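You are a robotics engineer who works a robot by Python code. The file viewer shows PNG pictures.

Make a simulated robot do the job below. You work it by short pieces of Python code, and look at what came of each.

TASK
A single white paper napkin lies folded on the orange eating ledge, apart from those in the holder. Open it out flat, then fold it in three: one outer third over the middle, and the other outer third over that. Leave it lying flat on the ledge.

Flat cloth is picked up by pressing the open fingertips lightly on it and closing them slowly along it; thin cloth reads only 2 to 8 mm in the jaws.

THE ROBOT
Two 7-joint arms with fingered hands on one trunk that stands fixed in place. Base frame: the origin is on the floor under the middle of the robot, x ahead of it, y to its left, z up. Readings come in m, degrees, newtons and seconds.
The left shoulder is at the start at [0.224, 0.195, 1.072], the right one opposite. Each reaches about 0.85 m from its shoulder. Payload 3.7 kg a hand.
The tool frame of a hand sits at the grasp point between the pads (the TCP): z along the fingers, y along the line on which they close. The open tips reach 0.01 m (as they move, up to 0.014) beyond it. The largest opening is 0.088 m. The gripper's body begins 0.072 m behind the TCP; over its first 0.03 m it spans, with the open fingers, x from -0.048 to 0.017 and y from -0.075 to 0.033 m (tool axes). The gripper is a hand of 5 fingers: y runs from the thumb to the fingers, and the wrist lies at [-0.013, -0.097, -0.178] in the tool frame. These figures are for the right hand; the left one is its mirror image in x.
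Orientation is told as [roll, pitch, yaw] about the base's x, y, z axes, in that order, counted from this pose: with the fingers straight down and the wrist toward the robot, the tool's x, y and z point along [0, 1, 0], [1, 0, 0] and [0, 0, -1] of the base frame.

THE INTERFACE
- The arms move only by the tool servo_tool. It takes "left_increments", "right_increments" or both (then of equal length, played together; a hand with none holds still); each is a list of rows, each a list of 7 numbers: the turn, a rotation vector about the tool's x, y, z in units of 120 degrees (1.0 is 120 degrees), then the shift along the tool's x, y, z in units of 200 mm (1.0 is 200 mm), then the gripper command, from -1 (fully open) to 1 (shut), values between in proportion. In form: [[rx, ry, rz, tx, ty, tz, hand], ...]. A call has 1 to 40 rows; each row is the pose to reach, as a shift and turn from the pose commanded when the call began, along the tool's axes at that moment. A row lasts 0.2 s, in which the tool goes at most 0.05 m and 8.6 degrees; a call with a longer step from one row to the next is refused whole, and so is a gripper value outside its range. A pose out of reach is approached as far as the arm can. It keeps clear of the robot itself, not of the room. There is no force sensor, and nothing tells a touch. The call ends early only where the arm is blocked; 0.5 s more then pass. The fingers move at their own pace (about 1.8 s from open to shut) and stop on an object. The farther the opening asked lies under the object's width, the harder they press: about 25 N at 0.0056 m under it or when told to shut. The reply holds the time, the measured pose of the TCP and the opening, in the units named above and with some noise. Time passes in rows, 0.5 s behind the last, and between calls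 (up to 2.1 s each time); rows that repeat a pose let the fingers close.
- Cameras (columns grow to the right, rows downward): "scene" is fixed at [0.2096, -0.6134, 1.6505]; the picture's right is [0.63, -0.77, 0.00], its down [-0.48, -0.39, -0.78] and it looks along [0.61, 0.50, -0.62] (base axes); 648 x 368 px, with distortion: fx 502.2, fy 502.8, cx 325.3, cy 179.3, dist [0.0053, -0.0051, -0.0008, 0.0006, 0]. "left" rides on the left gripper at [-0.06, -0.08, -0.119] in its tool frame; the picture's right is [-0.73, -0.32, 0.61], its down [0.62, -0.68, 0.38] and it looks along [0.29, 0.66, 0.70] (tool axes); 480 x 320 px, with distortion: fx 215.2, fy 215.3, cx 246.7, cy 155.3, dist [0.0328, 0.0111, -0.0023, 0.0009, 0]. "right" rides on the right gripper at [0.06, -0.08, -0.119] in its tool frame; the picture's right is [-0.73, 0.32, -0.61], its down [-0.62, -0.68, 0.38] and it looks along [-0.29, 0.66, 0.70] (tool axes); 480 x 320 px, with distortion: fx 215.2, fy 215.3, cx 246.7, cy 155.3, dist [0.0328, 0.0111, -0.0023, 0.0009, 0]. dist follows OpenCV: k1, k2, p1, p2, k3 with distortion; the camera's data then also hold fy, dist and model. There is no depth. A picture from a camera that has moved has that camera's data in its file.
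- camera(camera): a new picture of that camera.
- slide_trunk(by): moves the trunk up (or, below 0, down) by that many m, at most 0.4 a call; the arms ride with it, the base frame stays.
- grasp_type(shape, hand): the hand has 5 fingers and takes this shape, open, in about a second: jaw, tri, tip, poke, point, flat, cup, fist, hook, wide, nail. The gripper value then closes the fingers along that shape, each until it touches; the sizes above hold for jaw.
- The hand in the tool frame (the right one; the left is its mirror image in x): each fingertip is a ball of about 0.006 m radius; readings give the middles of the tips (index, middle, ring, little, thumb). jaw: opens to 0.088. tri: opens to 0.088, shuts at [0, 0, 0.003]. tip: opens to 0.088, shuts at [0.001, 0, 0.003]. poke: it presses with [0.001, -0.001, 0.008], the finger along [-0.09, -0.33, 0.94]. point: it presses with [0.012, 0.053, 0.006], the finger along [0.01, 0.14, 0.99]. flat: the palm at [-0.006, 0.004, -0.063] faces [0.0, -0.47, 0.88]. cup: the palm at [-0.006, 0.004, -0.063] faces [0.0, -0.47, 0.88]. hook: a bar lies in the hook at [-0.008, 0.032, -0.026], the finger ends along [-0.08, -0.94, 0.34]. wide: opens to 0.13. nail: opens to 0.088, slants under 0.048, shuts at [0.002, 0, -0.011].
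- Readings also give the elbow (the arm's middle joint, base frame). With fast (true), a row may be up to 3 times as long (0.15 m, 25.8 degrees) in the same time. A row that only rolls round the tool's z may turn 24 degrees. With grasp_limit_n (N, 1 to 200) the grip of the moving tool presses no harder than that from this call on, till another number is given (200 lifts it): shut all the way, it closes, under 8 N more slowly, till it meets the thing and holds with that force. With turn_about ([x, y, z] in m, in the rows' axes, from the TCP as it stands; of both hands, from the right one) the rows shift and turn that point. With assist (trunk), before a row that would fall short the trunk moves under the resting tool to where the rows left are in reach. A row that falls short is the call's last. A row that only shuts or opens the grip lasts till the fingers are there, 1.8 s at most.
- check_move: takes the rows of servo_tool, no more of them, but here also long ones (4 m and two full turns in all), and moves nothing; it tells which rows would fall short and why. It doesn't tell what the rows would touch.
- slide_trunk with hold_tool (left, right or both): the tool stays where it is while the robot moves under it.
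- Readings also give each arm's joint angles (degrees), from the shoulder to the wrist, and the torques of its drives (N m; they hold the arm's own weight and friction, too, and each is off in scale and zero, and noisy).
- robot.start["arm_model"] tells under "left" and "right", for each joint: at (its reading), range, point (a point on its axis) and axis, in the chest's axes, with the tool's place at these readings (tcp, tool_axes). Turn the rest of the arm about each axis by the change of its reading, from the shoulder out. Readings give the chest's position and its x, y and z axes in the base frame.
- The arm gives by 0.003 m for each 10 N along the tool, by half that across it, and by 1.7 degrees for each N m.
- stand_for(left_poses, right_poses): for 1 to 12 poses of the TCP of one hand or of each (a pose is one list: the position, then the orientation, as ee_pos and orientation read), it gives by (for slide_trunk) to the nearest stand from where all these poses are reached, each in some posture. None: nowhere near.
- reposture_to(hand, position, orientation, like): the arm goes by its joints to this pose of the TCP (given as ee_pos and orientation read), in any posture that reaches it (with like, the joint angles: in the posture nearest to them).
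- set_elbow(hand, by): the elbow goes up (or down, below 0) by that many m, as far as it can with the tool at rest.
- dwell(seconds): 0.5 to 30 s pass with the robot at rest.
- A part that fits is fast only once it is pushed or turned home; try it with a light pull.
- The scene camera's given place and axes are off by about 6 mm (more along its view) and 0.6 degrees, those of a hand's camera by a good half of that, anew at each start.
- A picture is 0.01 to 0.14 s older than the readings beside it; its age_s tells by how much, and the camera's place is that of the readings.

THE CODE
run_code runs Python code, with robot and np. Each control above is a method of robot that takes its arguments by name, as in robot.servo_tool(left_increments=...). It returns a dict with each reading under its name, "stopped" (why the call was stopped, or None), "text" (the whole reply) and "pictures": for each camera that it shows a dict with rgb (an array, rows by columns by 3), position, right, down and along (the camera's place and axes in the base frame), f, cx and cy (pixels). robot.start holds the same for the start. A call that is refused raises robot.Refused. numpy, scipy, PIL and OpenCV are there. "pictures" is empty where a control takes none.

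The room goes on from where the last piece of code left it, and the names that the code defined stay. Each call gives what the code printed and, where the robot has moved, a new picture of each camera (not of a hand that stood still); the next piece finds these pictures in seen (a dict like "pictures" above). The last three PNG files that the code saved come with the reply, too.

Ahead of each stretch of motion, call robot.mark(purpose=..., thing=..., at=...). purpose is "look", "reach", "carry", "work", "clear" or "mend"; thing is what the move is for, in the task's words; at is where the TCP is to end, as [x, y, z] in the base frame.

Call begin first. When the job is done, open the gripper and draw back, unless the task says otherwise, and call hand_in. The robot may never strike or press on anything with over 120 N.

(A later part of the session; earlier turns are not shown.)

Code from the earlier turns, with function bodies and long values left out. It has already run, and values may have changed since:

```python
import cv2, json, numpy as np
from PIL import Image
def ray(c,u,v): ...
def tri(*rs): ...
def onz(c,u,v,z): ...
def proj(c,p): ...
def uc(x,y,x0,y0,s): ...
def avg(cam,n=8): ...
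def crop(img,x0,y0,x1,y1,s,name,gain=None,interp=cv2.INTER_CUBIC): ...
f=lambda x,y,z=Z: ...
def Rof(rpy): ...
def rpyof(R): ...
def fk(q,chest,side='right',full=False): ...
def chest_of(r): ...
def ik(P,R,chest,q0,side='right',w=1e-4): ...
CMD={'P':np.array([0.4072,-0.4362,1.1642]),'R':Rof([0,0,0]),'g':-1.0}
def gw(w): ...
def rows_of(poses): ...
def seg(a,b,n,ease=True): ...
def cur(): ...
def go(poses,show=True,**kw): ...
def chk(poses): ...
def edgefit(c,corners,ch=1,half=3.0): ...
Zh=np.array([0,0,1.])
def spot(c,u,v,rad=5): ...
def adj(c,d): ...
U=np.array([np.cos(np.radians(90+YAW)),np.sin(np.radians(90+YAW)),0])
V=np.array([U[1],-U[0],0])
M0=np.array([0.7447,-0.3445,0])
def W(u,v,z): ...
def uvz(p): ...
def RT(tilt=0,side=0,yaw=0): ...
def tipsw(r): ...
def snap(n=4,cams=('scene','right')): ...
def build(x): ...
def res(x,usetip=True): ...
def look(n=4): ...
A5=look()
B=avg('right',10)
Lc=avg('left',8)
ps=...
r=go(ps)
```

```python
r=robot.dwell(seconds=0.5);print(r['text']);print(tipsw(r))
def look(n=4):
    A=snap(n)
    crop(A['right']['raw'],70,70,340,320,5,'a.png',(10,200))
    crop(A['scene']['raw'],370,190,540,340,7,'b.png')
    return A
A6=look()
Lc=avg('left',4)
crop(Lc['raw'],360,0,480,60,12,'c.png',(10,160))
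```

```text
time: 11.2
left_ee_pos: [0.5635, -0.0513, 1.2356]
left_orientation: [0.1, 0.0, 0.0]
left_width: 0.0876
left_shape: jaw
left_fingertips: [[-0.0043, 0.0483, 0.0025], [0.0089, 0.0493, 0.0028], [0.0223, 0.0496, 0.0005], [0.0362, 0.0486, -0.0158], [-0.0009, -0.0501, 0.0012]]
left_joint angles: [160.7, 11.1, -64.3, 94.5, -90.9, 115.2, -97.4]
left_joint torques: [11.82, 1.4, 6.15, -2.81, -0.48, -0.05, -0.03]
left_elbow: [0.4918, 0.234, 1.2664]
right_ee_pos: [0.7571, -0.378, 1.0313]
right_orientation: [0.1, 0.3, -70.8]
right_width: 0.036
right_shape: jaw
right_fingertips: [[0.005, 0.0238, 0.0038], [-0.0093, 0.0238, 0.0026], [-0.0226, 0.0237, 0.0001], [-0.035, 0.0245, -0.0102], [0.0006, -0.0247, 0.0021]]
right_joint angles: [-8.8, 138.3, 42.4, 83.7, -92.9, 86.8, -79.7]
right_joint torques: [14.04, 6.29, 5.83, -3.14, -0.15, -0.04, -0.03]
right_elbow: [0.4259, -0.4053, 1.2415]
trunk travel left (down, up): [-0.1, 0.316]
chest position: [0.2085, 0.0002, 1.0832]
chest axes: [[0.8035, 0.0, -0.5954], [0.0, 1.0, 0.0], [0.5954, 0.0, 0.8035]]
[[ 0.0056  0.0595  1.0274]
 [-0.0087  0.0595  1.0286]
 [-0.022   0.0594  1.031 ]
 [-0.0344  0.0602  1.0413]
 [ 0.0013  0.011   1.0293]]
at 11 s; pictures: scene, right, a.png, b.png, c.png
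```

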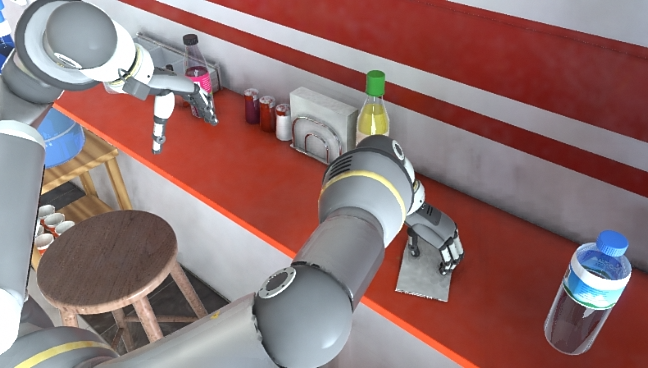

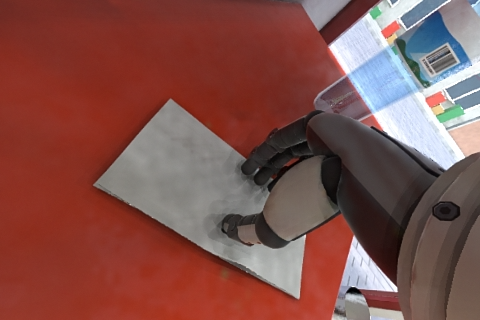

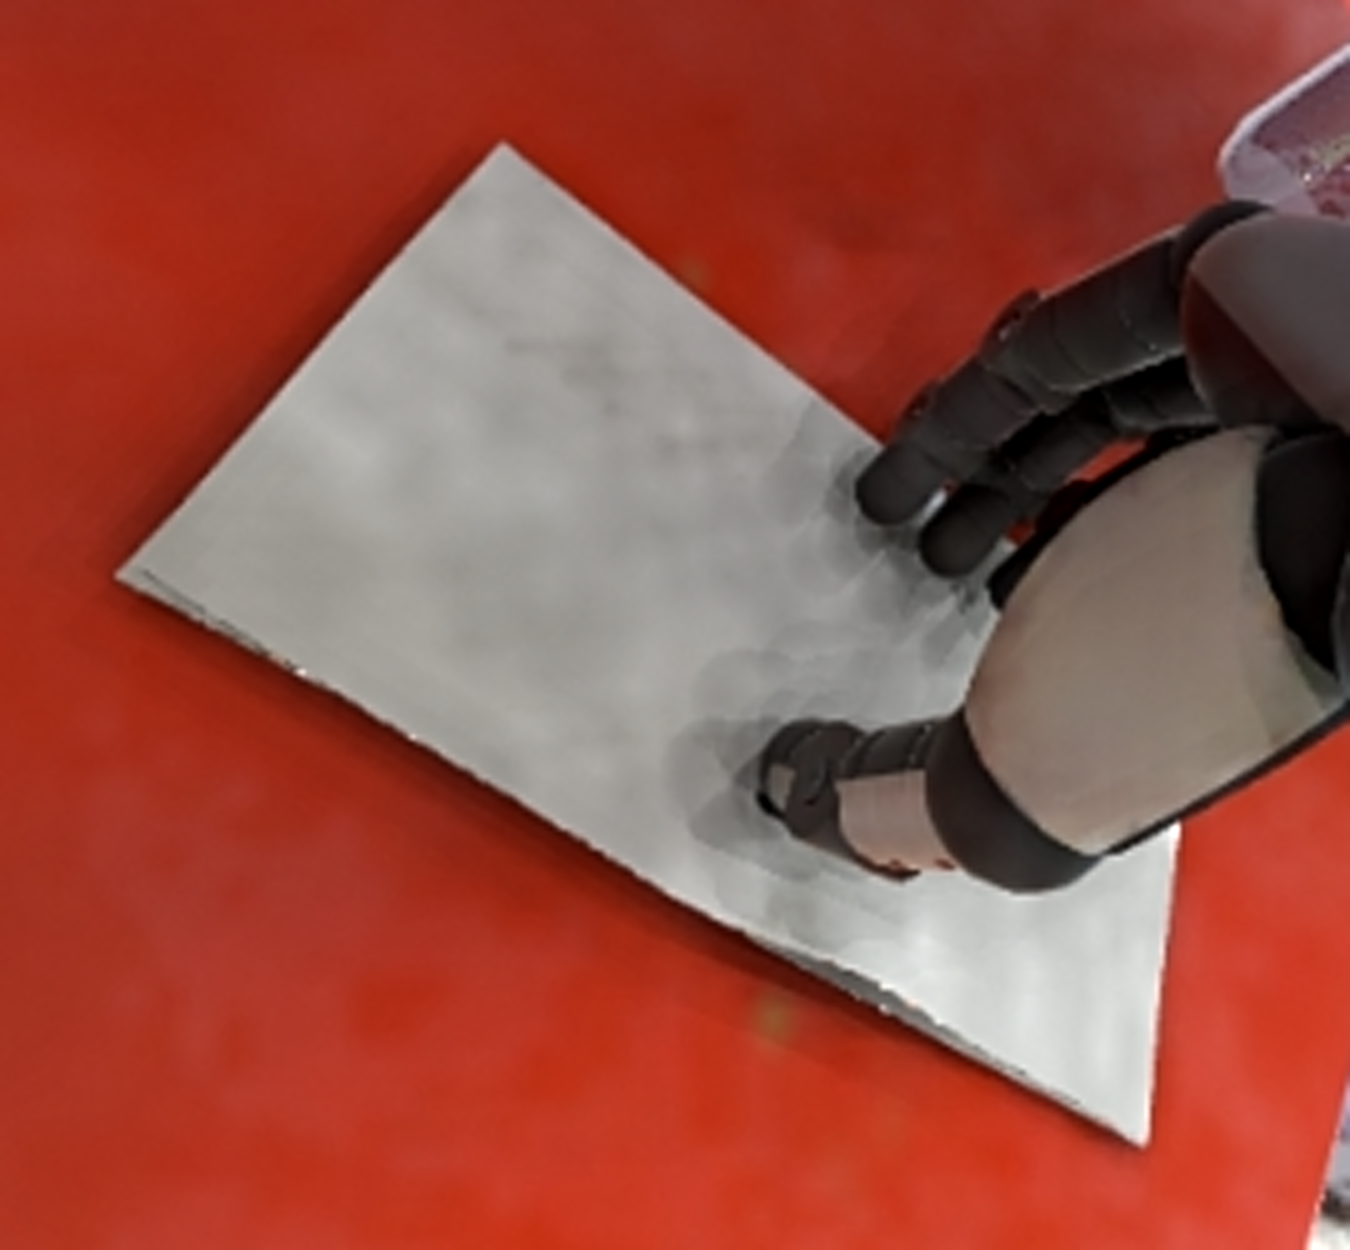

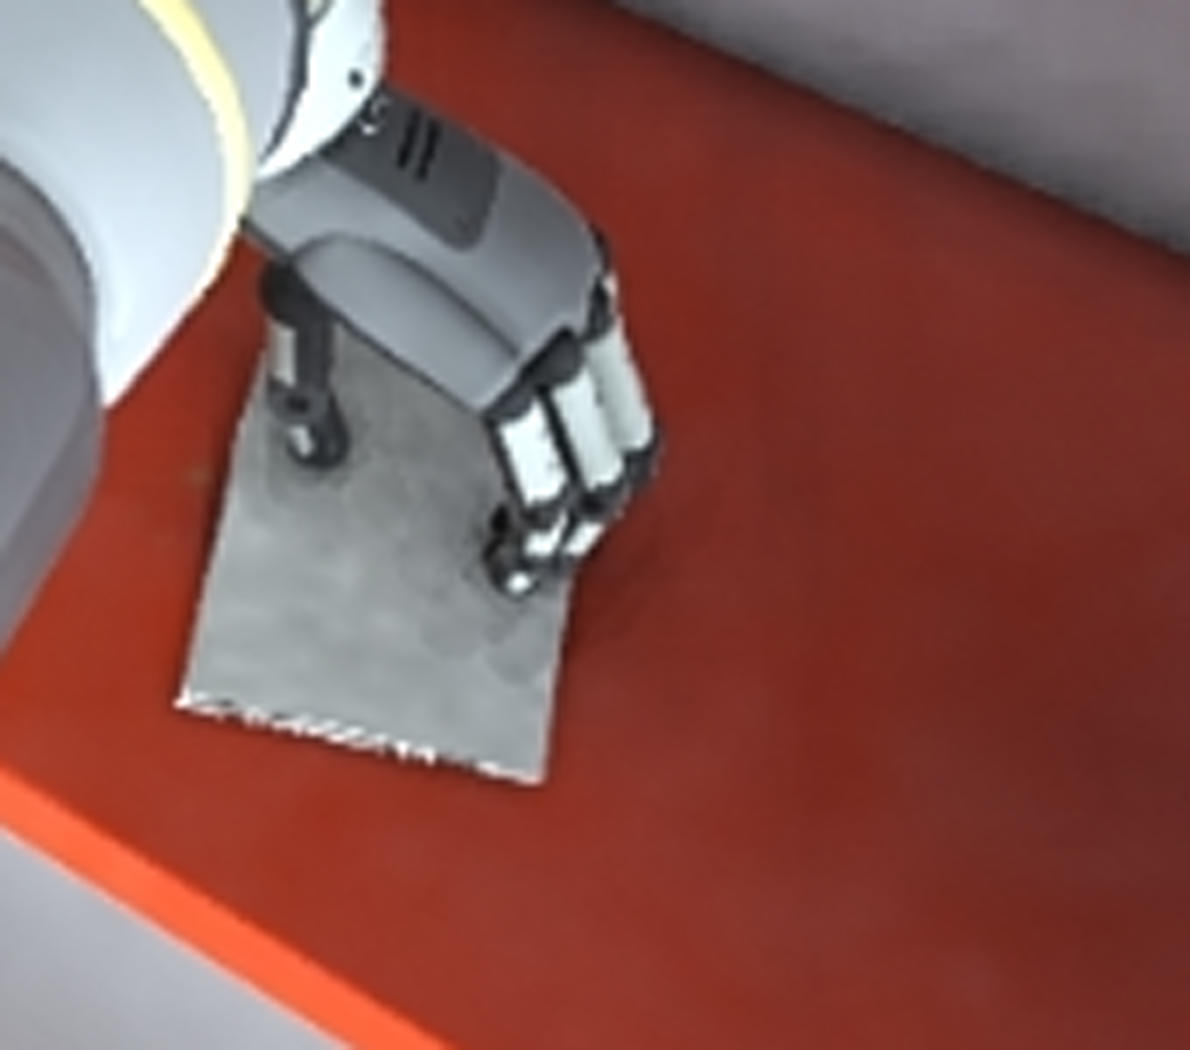

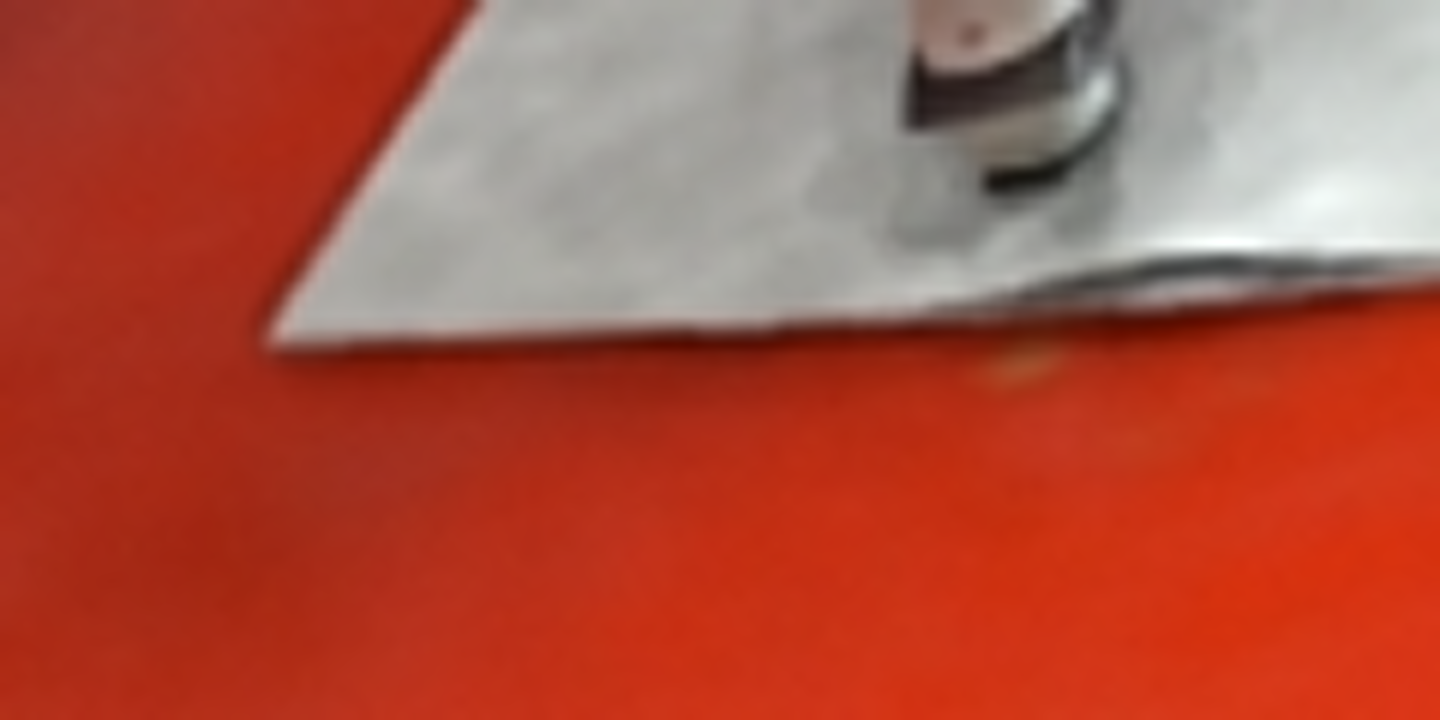

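```python
for n,p in [('A',(112,576)),('B',(504,140)),('D',(1146,1148)),('e1',(700,913)),('e2',(800,968)),('cr',(880,440))]:
    print(n,uvz(onz(A6['right'],*uc(*p,70,70,5),1.0215)))
for n,p in [('C',(545,786)),('D',(175,708)),('e',(235,420))]:
    print(n,uvz(onz(A6['scene'],*uc(*p,370,190,7),1.0215)))
def top(c,name,z=1.0215,ur=(-0.12,0.12),vr=(-0.06,0.22),s=4000,gain=(10,210)):
    us=np.arange(ur[1],ur[0],-1/s);vs=np.arange(vr[0],vr[1],1/s)
    vv,uu=np.meshgrid(vs,us);P=M0+uu[...,None]*U+vv[...,None]*V+Zh*z
    px=proj(c,P.reshape(-1,3)).reshape(*uu.shape,2).astype(np.float32)
    im=cv2.remap(c['raw'].astype(np.float32),px[...,0],px[...,1],cv2.INTER_CUBIC)
    im=np.ascontiguousarray(np.clip((im-gain[0])*255/(gain[1]-gain[0]),0,255).astype(np.uint8))
    for v in np.arange(np.ceil(vr[0]/.02)*.02,vr[1],.02):
        x=int((v-vr[0])*s);cv2.line(im,(x,0),(x,12),(255,255,0),1);cv2.putText(im,'%d'%round(v*1000),(x-10,26),0,.45,(255,255,0),1)
        for u in np.arange(np.ceil(ur[0]/.02)*.02,ur[1],.02): cv2.circle(im,(x,int((ur[1]-u)*s)),1,(0,255,255),-1)
    for u in np.arange(np.ceil(ur[0]/.02)*.02,ur[1],.02):
        y=int((ur[1]-u)*s);cv2.putText(im,'%d'%round(u*1000),(2,y+4),0,.45,(255,255,0),1)
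    Image.fromarray(im).save(name);return im
top(A6['right'],'a.png');
```

```text
A [ 0.0779 -0.0117  1.0215]
B [0.083  0.0676 1.0215]
D [-0.0798 -0.0038  1.0215]
e1 [ 0.0026 -0.0097  1.0215]
e2 [-0.0135 -0.0089  1.0215]
cr [0.0076 0.0704 1.0215]
C [-0.0755  0.0777  1.0215]
D [-0.0824 -0.0027  1.0215]
e [ 0.0071 -0.0105  1.0215]
at 11 s; pictures: a.png
```

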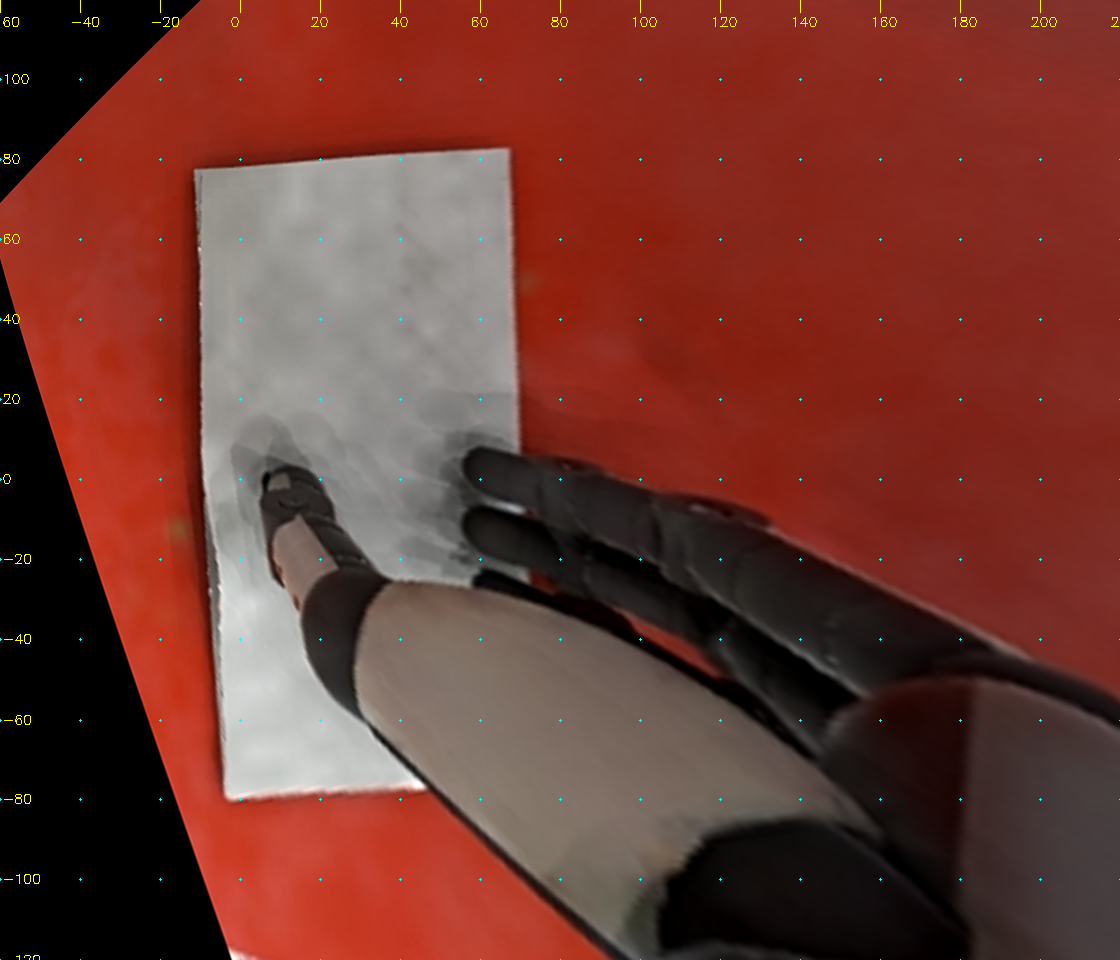

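```python
robot.mark(purpose="reach",thing="top layer of the napkin",at=list(W(0,0.0185,1.0302)))
g=gw(0.032)
ps=[(W(0,0.0345,1.035),RT(0.3),gw(0.034)),(W(0,0.029,1.038),RT(0,0,1),gw(0.034)),(W(0,0.021,1.038),RT(-0.5,0,2.5),gw(0.034)),(W(0,0.0195,1.034),RT(-0.7,0,3),gw(0.034)),(W(0,0.0195,1.0315),RT(-0.7,0,3),gw(0.034)),(W(0,0.0195,1.0302),RT(-0.7,0,3),gw(0.034))]
r=go(ps)
print(tipsw(r))
A7=look()
```

```text
stopped None t 12.8 pos [0.752, -0.3629, 1.0304] err [0.0009 0.     0.0002] ori [-0.2, -0.7, -67.7] w 0.0351
 tips [[0.0049, 0.0232, 0.0035], [-0.0088, 0.0233, 0.003], [-0.0226, 0.0237, 0.0001], [-0.035, 0.0245, -0.0102], [0.0006, -0.0247, 0.0021]]
 q [-7.6, 138.5, 42.1, 87.5, -93.8, 86.2, -78.9] elbow [0.4246, -0.3986, 1.245] tq [13.65, 6.45, 5.96, -3.48, -0.32, 0.13, -0.07]
[[ 0.0069  0.0427  1.0272]
 [-0.0068  0.0435  1.0277]
 [-0.0205  0.0446  1.0307]
 [-0.0328  0.0459  1.041 ]
 [ 0.0001 -0.0049  1.028 ]]
at 13 s; pictures: scene, right, a.png, b.png
```

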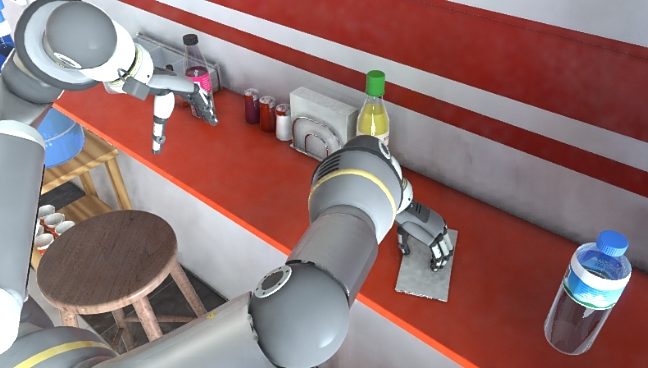

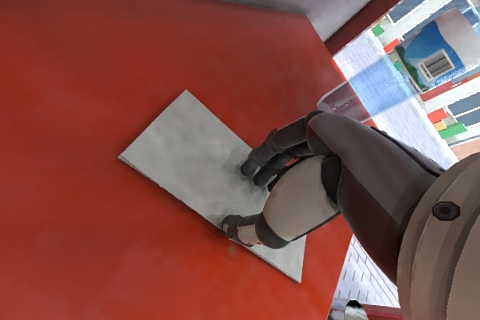

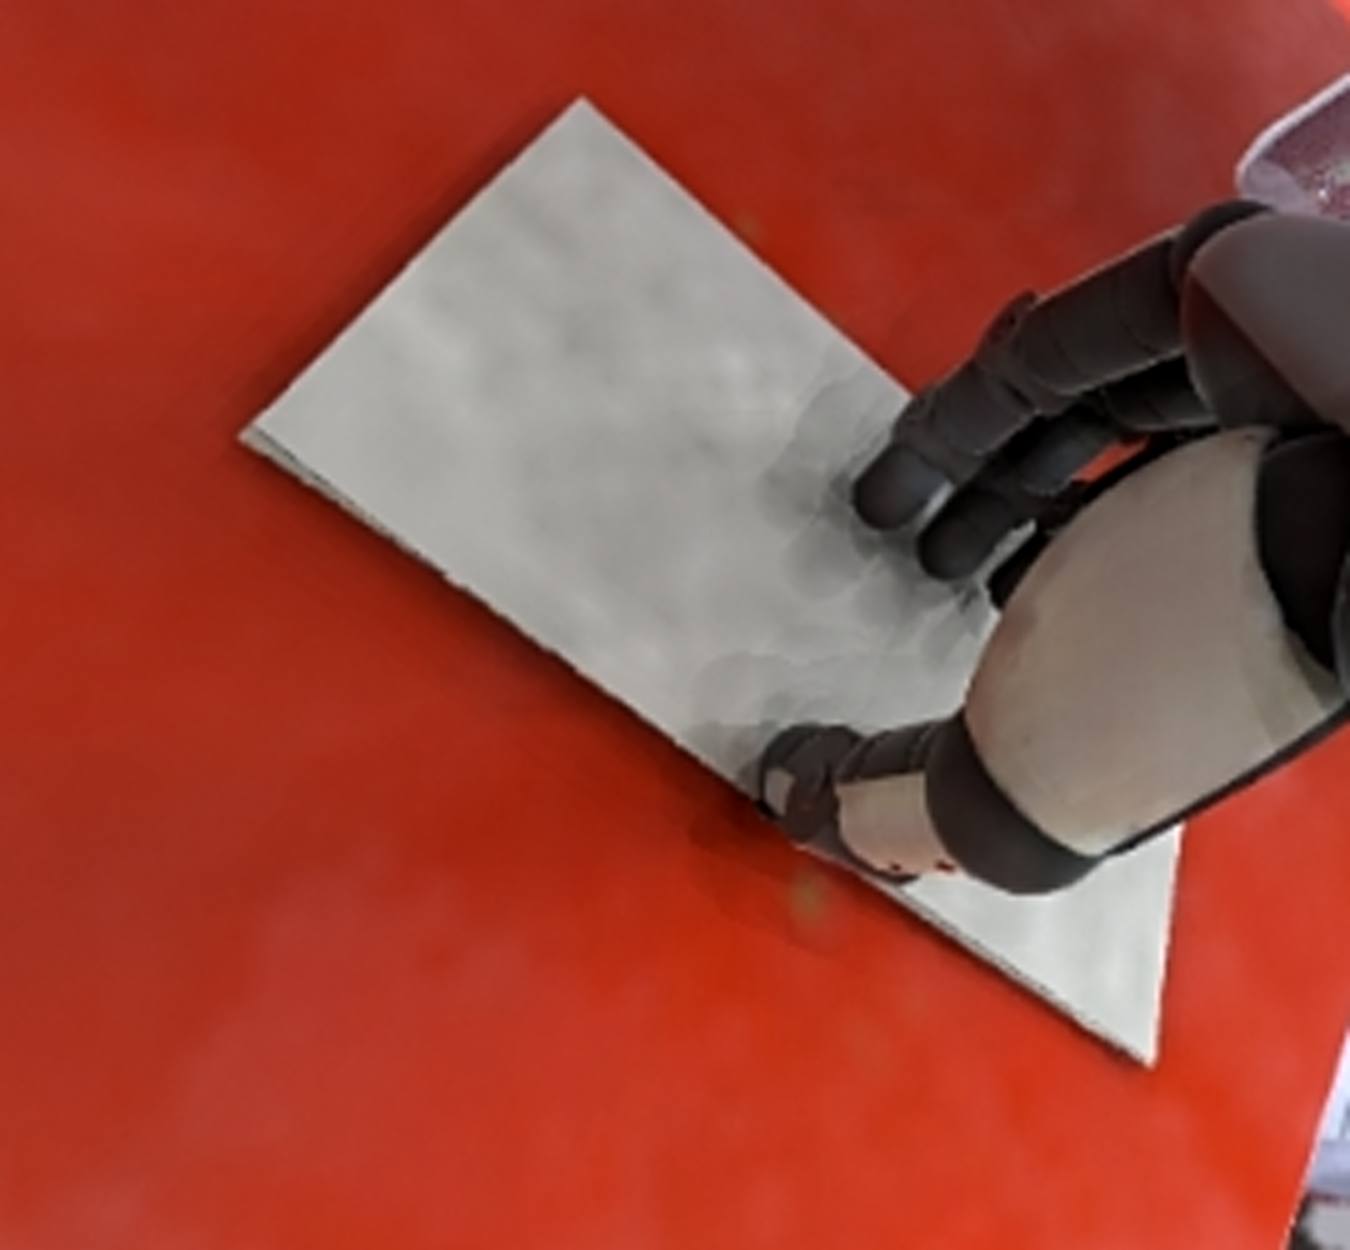

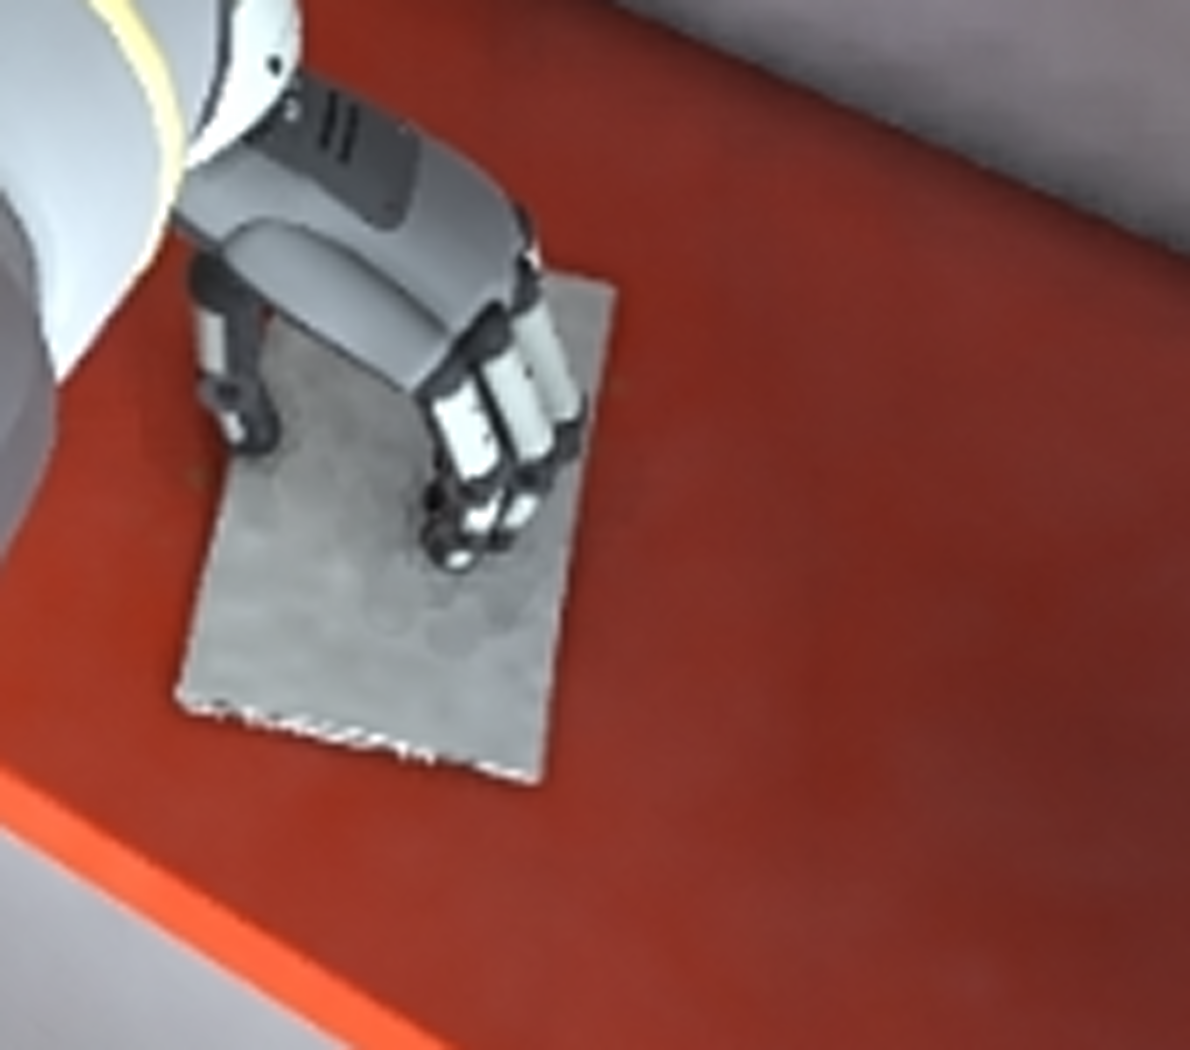

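```python
robot.mark(purpose="work",thing="pinch the napkin's top layer",at=list(W(0,0.0275,1.030)))
ps=[(W(0,0.0195+(0.034-w)/2,1.0300),RT(-0.7,0,3),gw(w)) for w in (0.030,0.026,0.022,0.018)]
r=go(ps)
print(tipsw(r))
A8=look()
Lc=avg('left',4)
crop(Lc['raw'],360,0,480,60,12,'c.png',(10,160))
```

```text
stopped None t 14.1 pos [0.7541, -0.3704, 1.0311] err [0.0003 0.0001 0.0011] ori [-0.2, -0.7, -67.7] w 0.0168
 tips [[0.0055, 0.0139, 0.0037], [-0.0091, 0.0136, 0.0029], [-0.0233, 0.0146, -0.0002], [-0.0362, 0.0169, -0.0103], [0.0005, -0.0125, 0.0021]]
 q [-7.7, 138.1, 41.8, 86.6, -94.1, 85.7, -79.9] elbow [0.4203, -0.4018, 1.2415] tq [13.91, 6.74, 5.73, -3.38, -0.24, 0.04, -0.08]
[[ 0.0065  0.0412  1.0276]
 [-0.0081  0.0416  1.0284]
 [-0.0222  0.0433  1.0316]
 [-0.0349  0.0462  1.0417]
 [ 0.0002  0.0151  1.0288]]
at 14 s; pictures: scene, right, a.png, b.png, c.png
```

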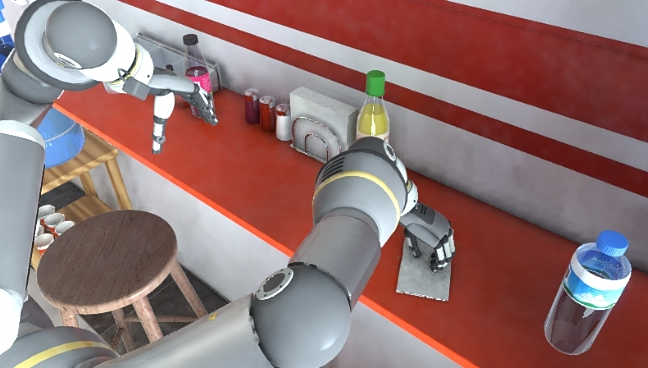

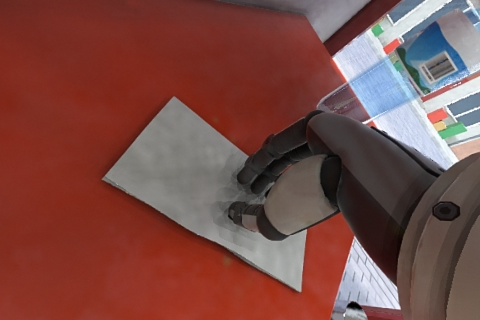

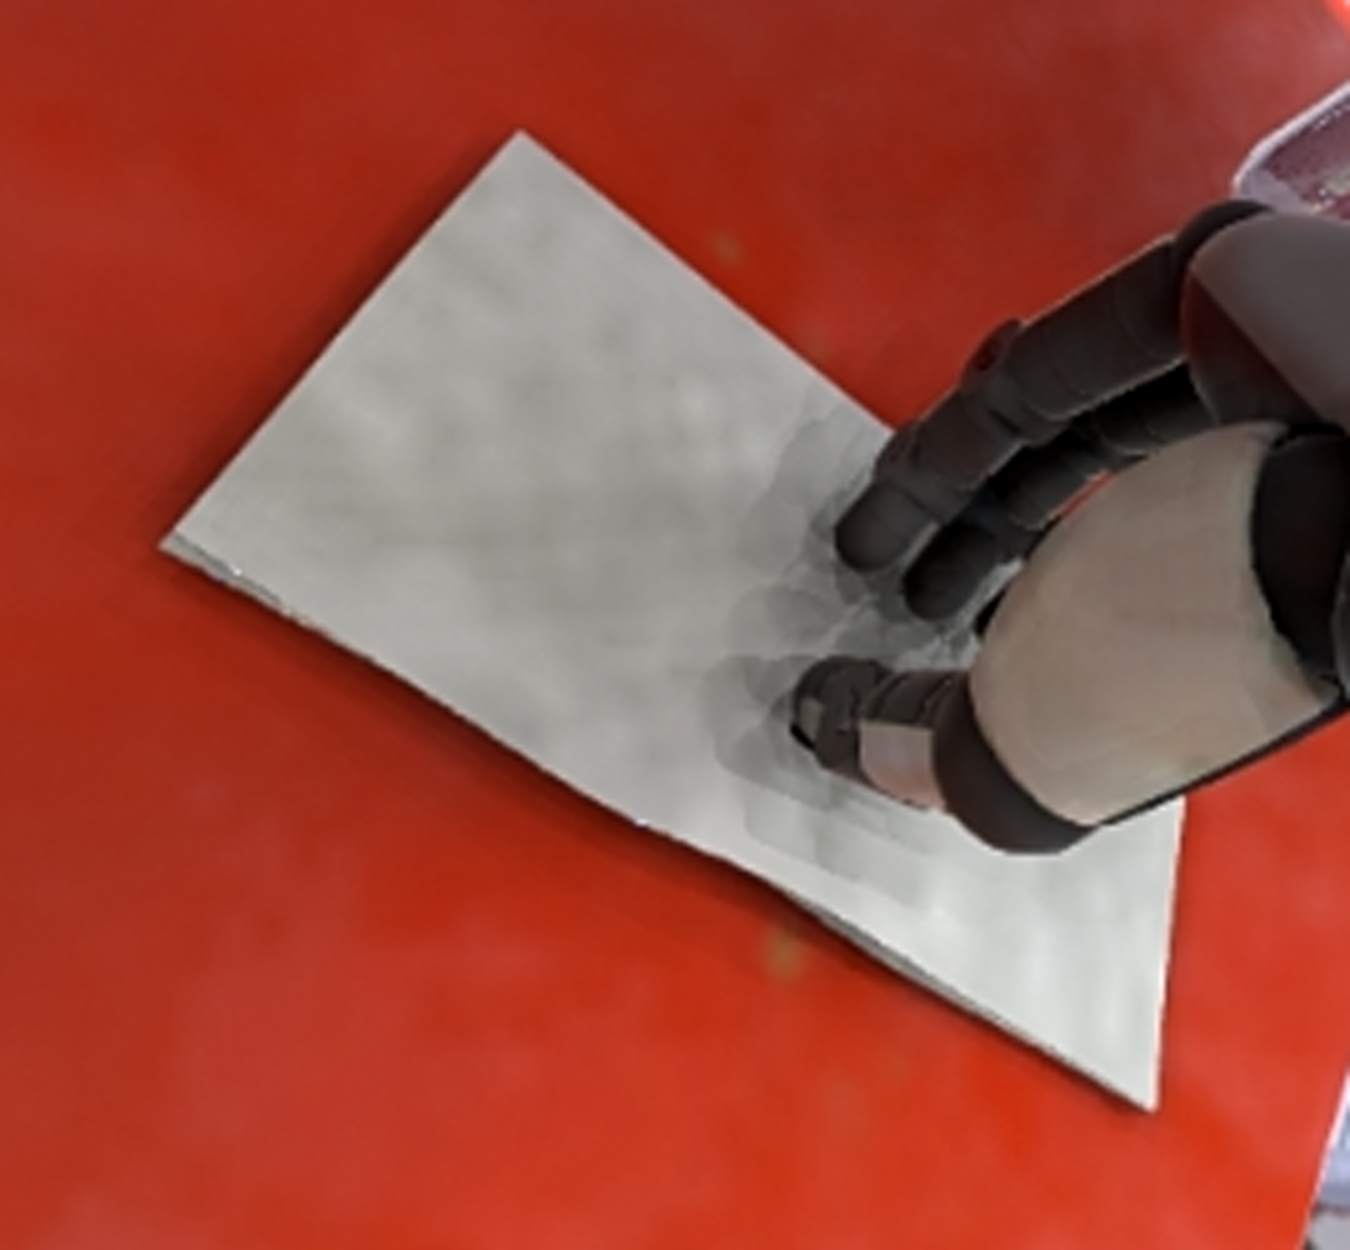

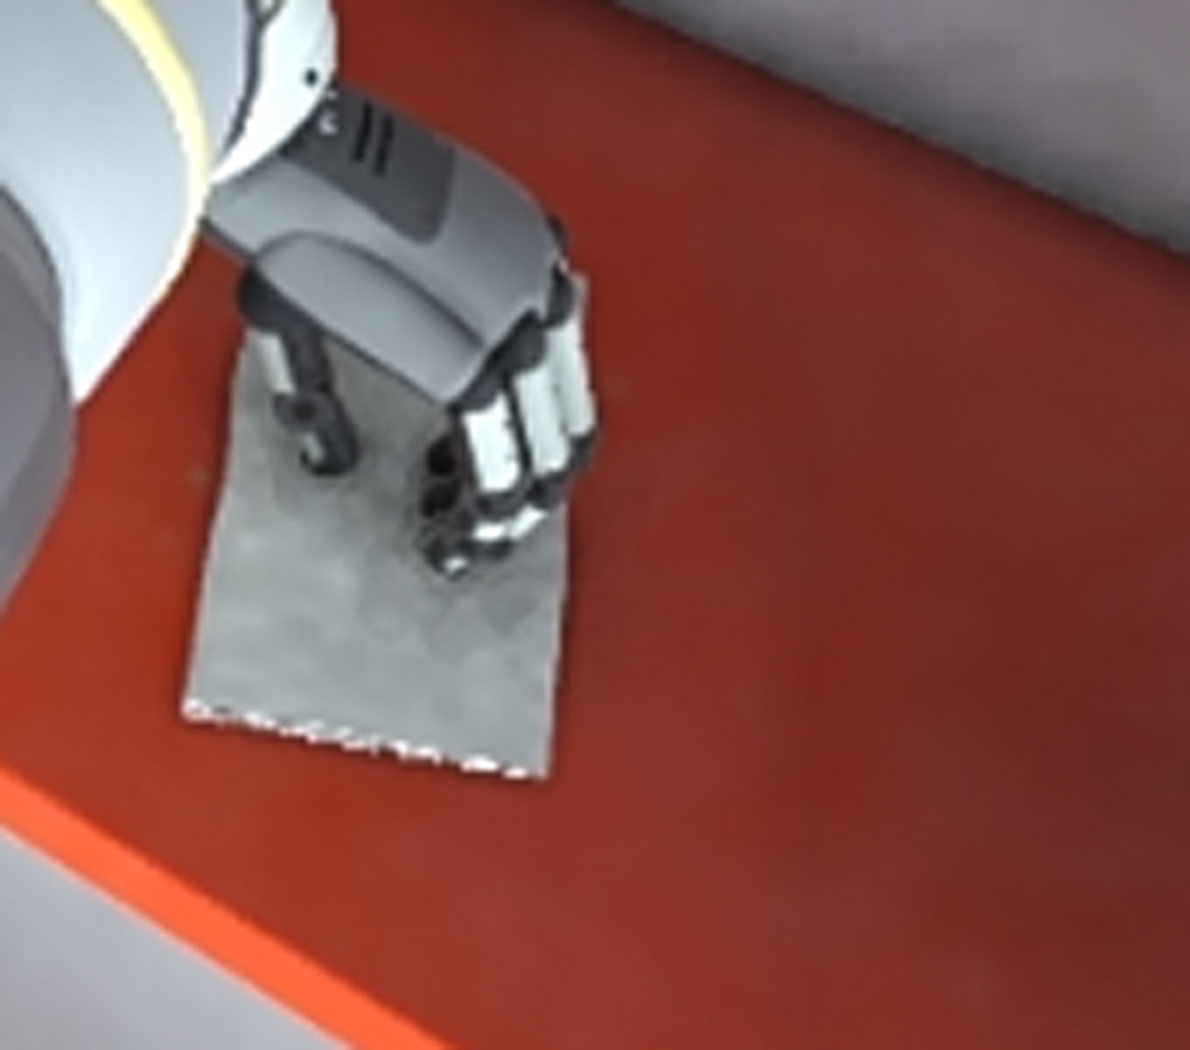

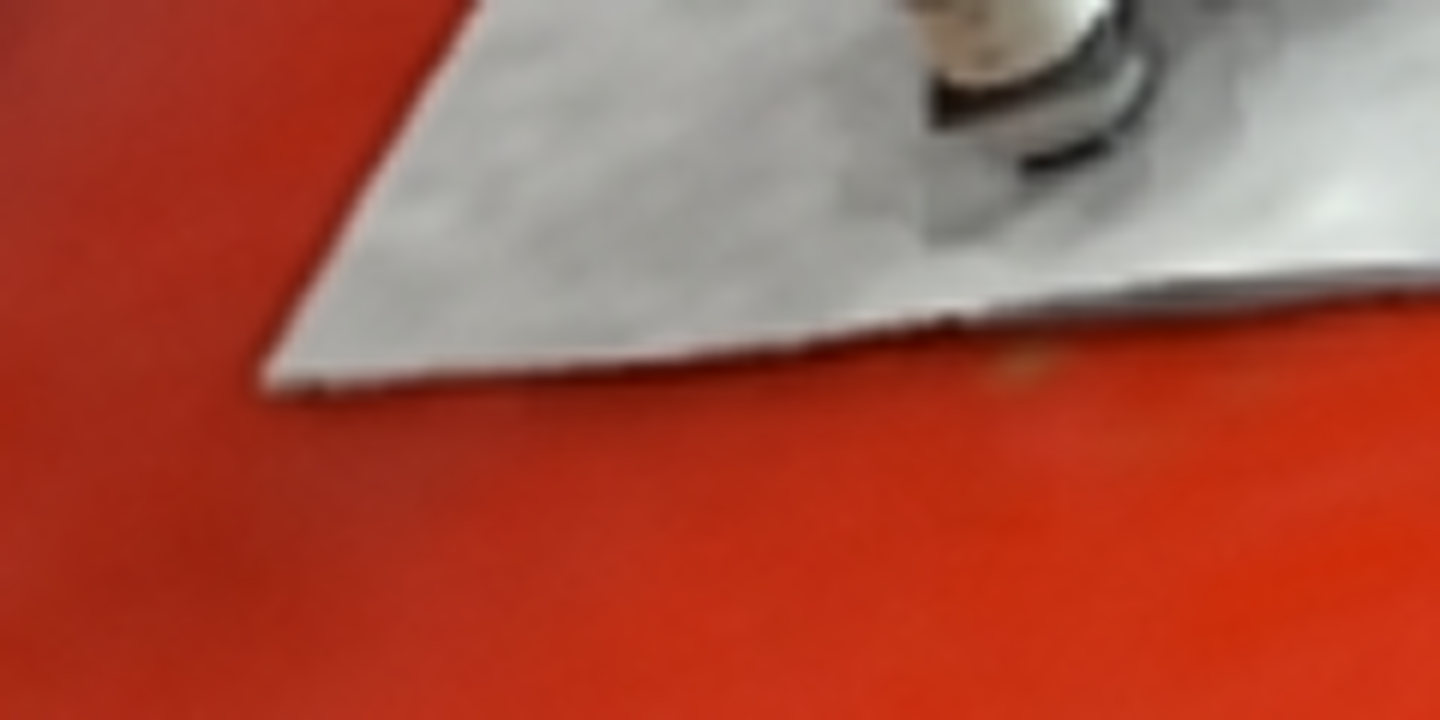

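```python
top(A8['right'],'a.png');
for n,p in [('A',(158,547)),('B',(521,128)),('D',(1156,1112)),('cr',(893,430))]:
    print(n,uvz(onz(A8['right'],*uc(*p,70,70,5),1.0215)))
```

```text
A [ 0.076  -0.0173  1.0215]
B [0.0863 0.0623 1.0215]
D [-0.0808 -0.0006  1.0215]
cr [0.0093 0.069  1.0215]
at 14 s; pictures: a.png
```

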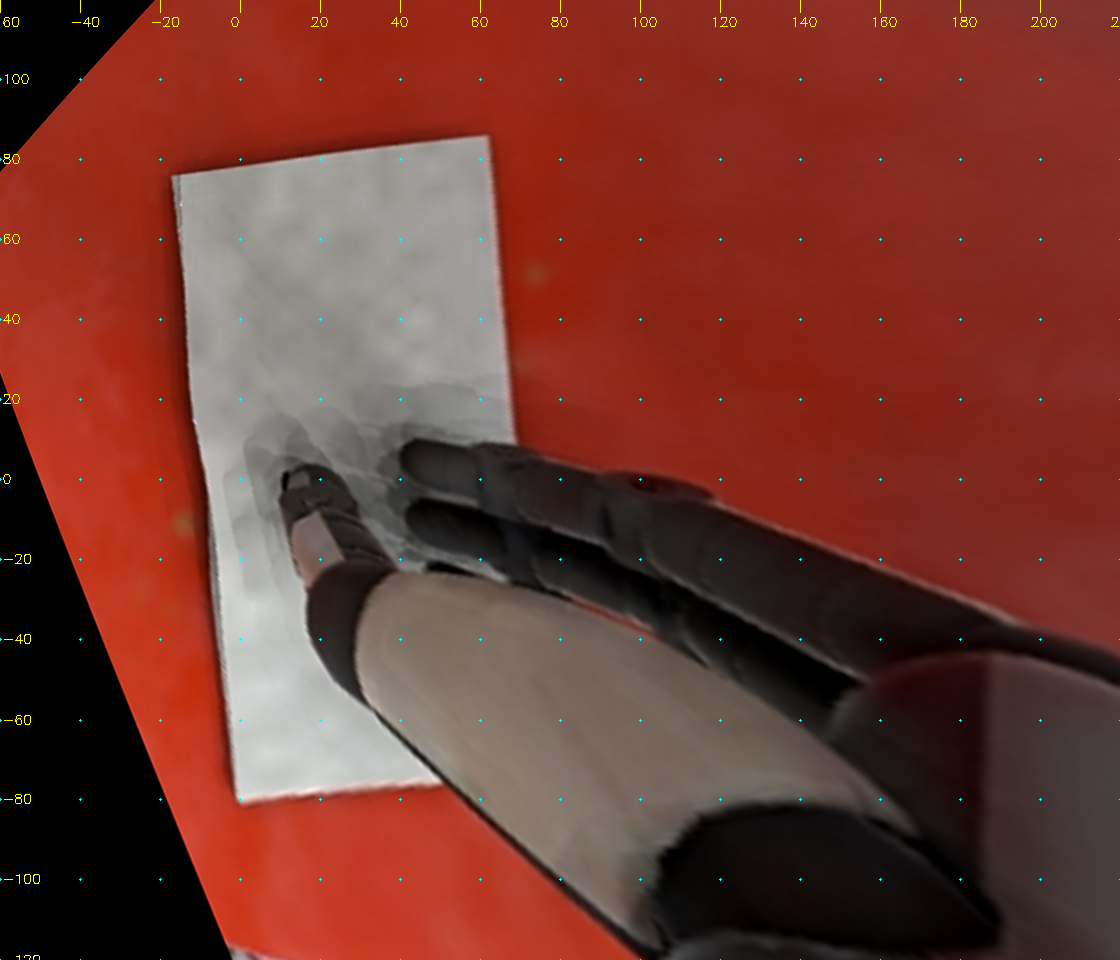

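```python
robot.mark(purpose="mend",thing="pinch the napkin's top layer",at=list(W(0,0.0235,1.028)))
g0=CMD['g'];g=gw(0.044)
ps=[(W(0,0.0275,1.035),RT(-0.7,0,3),g0),(W(0,0.027,1.039),RT(-1,1,4),g0),(W(0,0.0255,1.040),RT(-1.5,2,5),g),(W(0,0.024,1.040),RT(-2,2.5,6),g),(W(0,0.0235,1.039),RT(-2,2.5,6),g),(W(0,0.0235,1.037),RT(-2,2.5,6),g)]
r=go(ps);print(tipsw(r))
A9=look(2);top(A9['right'],'c.png');
```

```text
stopped None t 16.5 pos [0.7529, -0.3669, 1.037] err [ 0.0004 -0.0002  0.    ] ori [2.3, -2.2, -64.9] w 0.0425
 tips [[0.0049, 0.0277, 0.0033], [-0.0094, 0.0274, 0.0024], [-0.0228, 0.0279, -0.0002], [-0.0364, 0.03, -0.0096], [-0.0013, -0.0287, 0.0028]]
 q [-5.0, 135.8, 42.5, 90.9, -97.0, 84.4, -79.3] elbow [0.4153, -0.4133, 1.2407] tq [14.81, 6.31, 6.03, -2.95, -0.54, 0.12, -0.08]
[[ 0.0081  0.051   1.035 ]
 [-0.0061  0.0521  1.0353]
 [-0.0195  0.0539  1.0374]
 [-0.0332  0.0571  1.0463]
 [-0.0037 -0.0045  1.0331]]
at 16 s; pictures: scene, right, a.png, b.png, c.png
```

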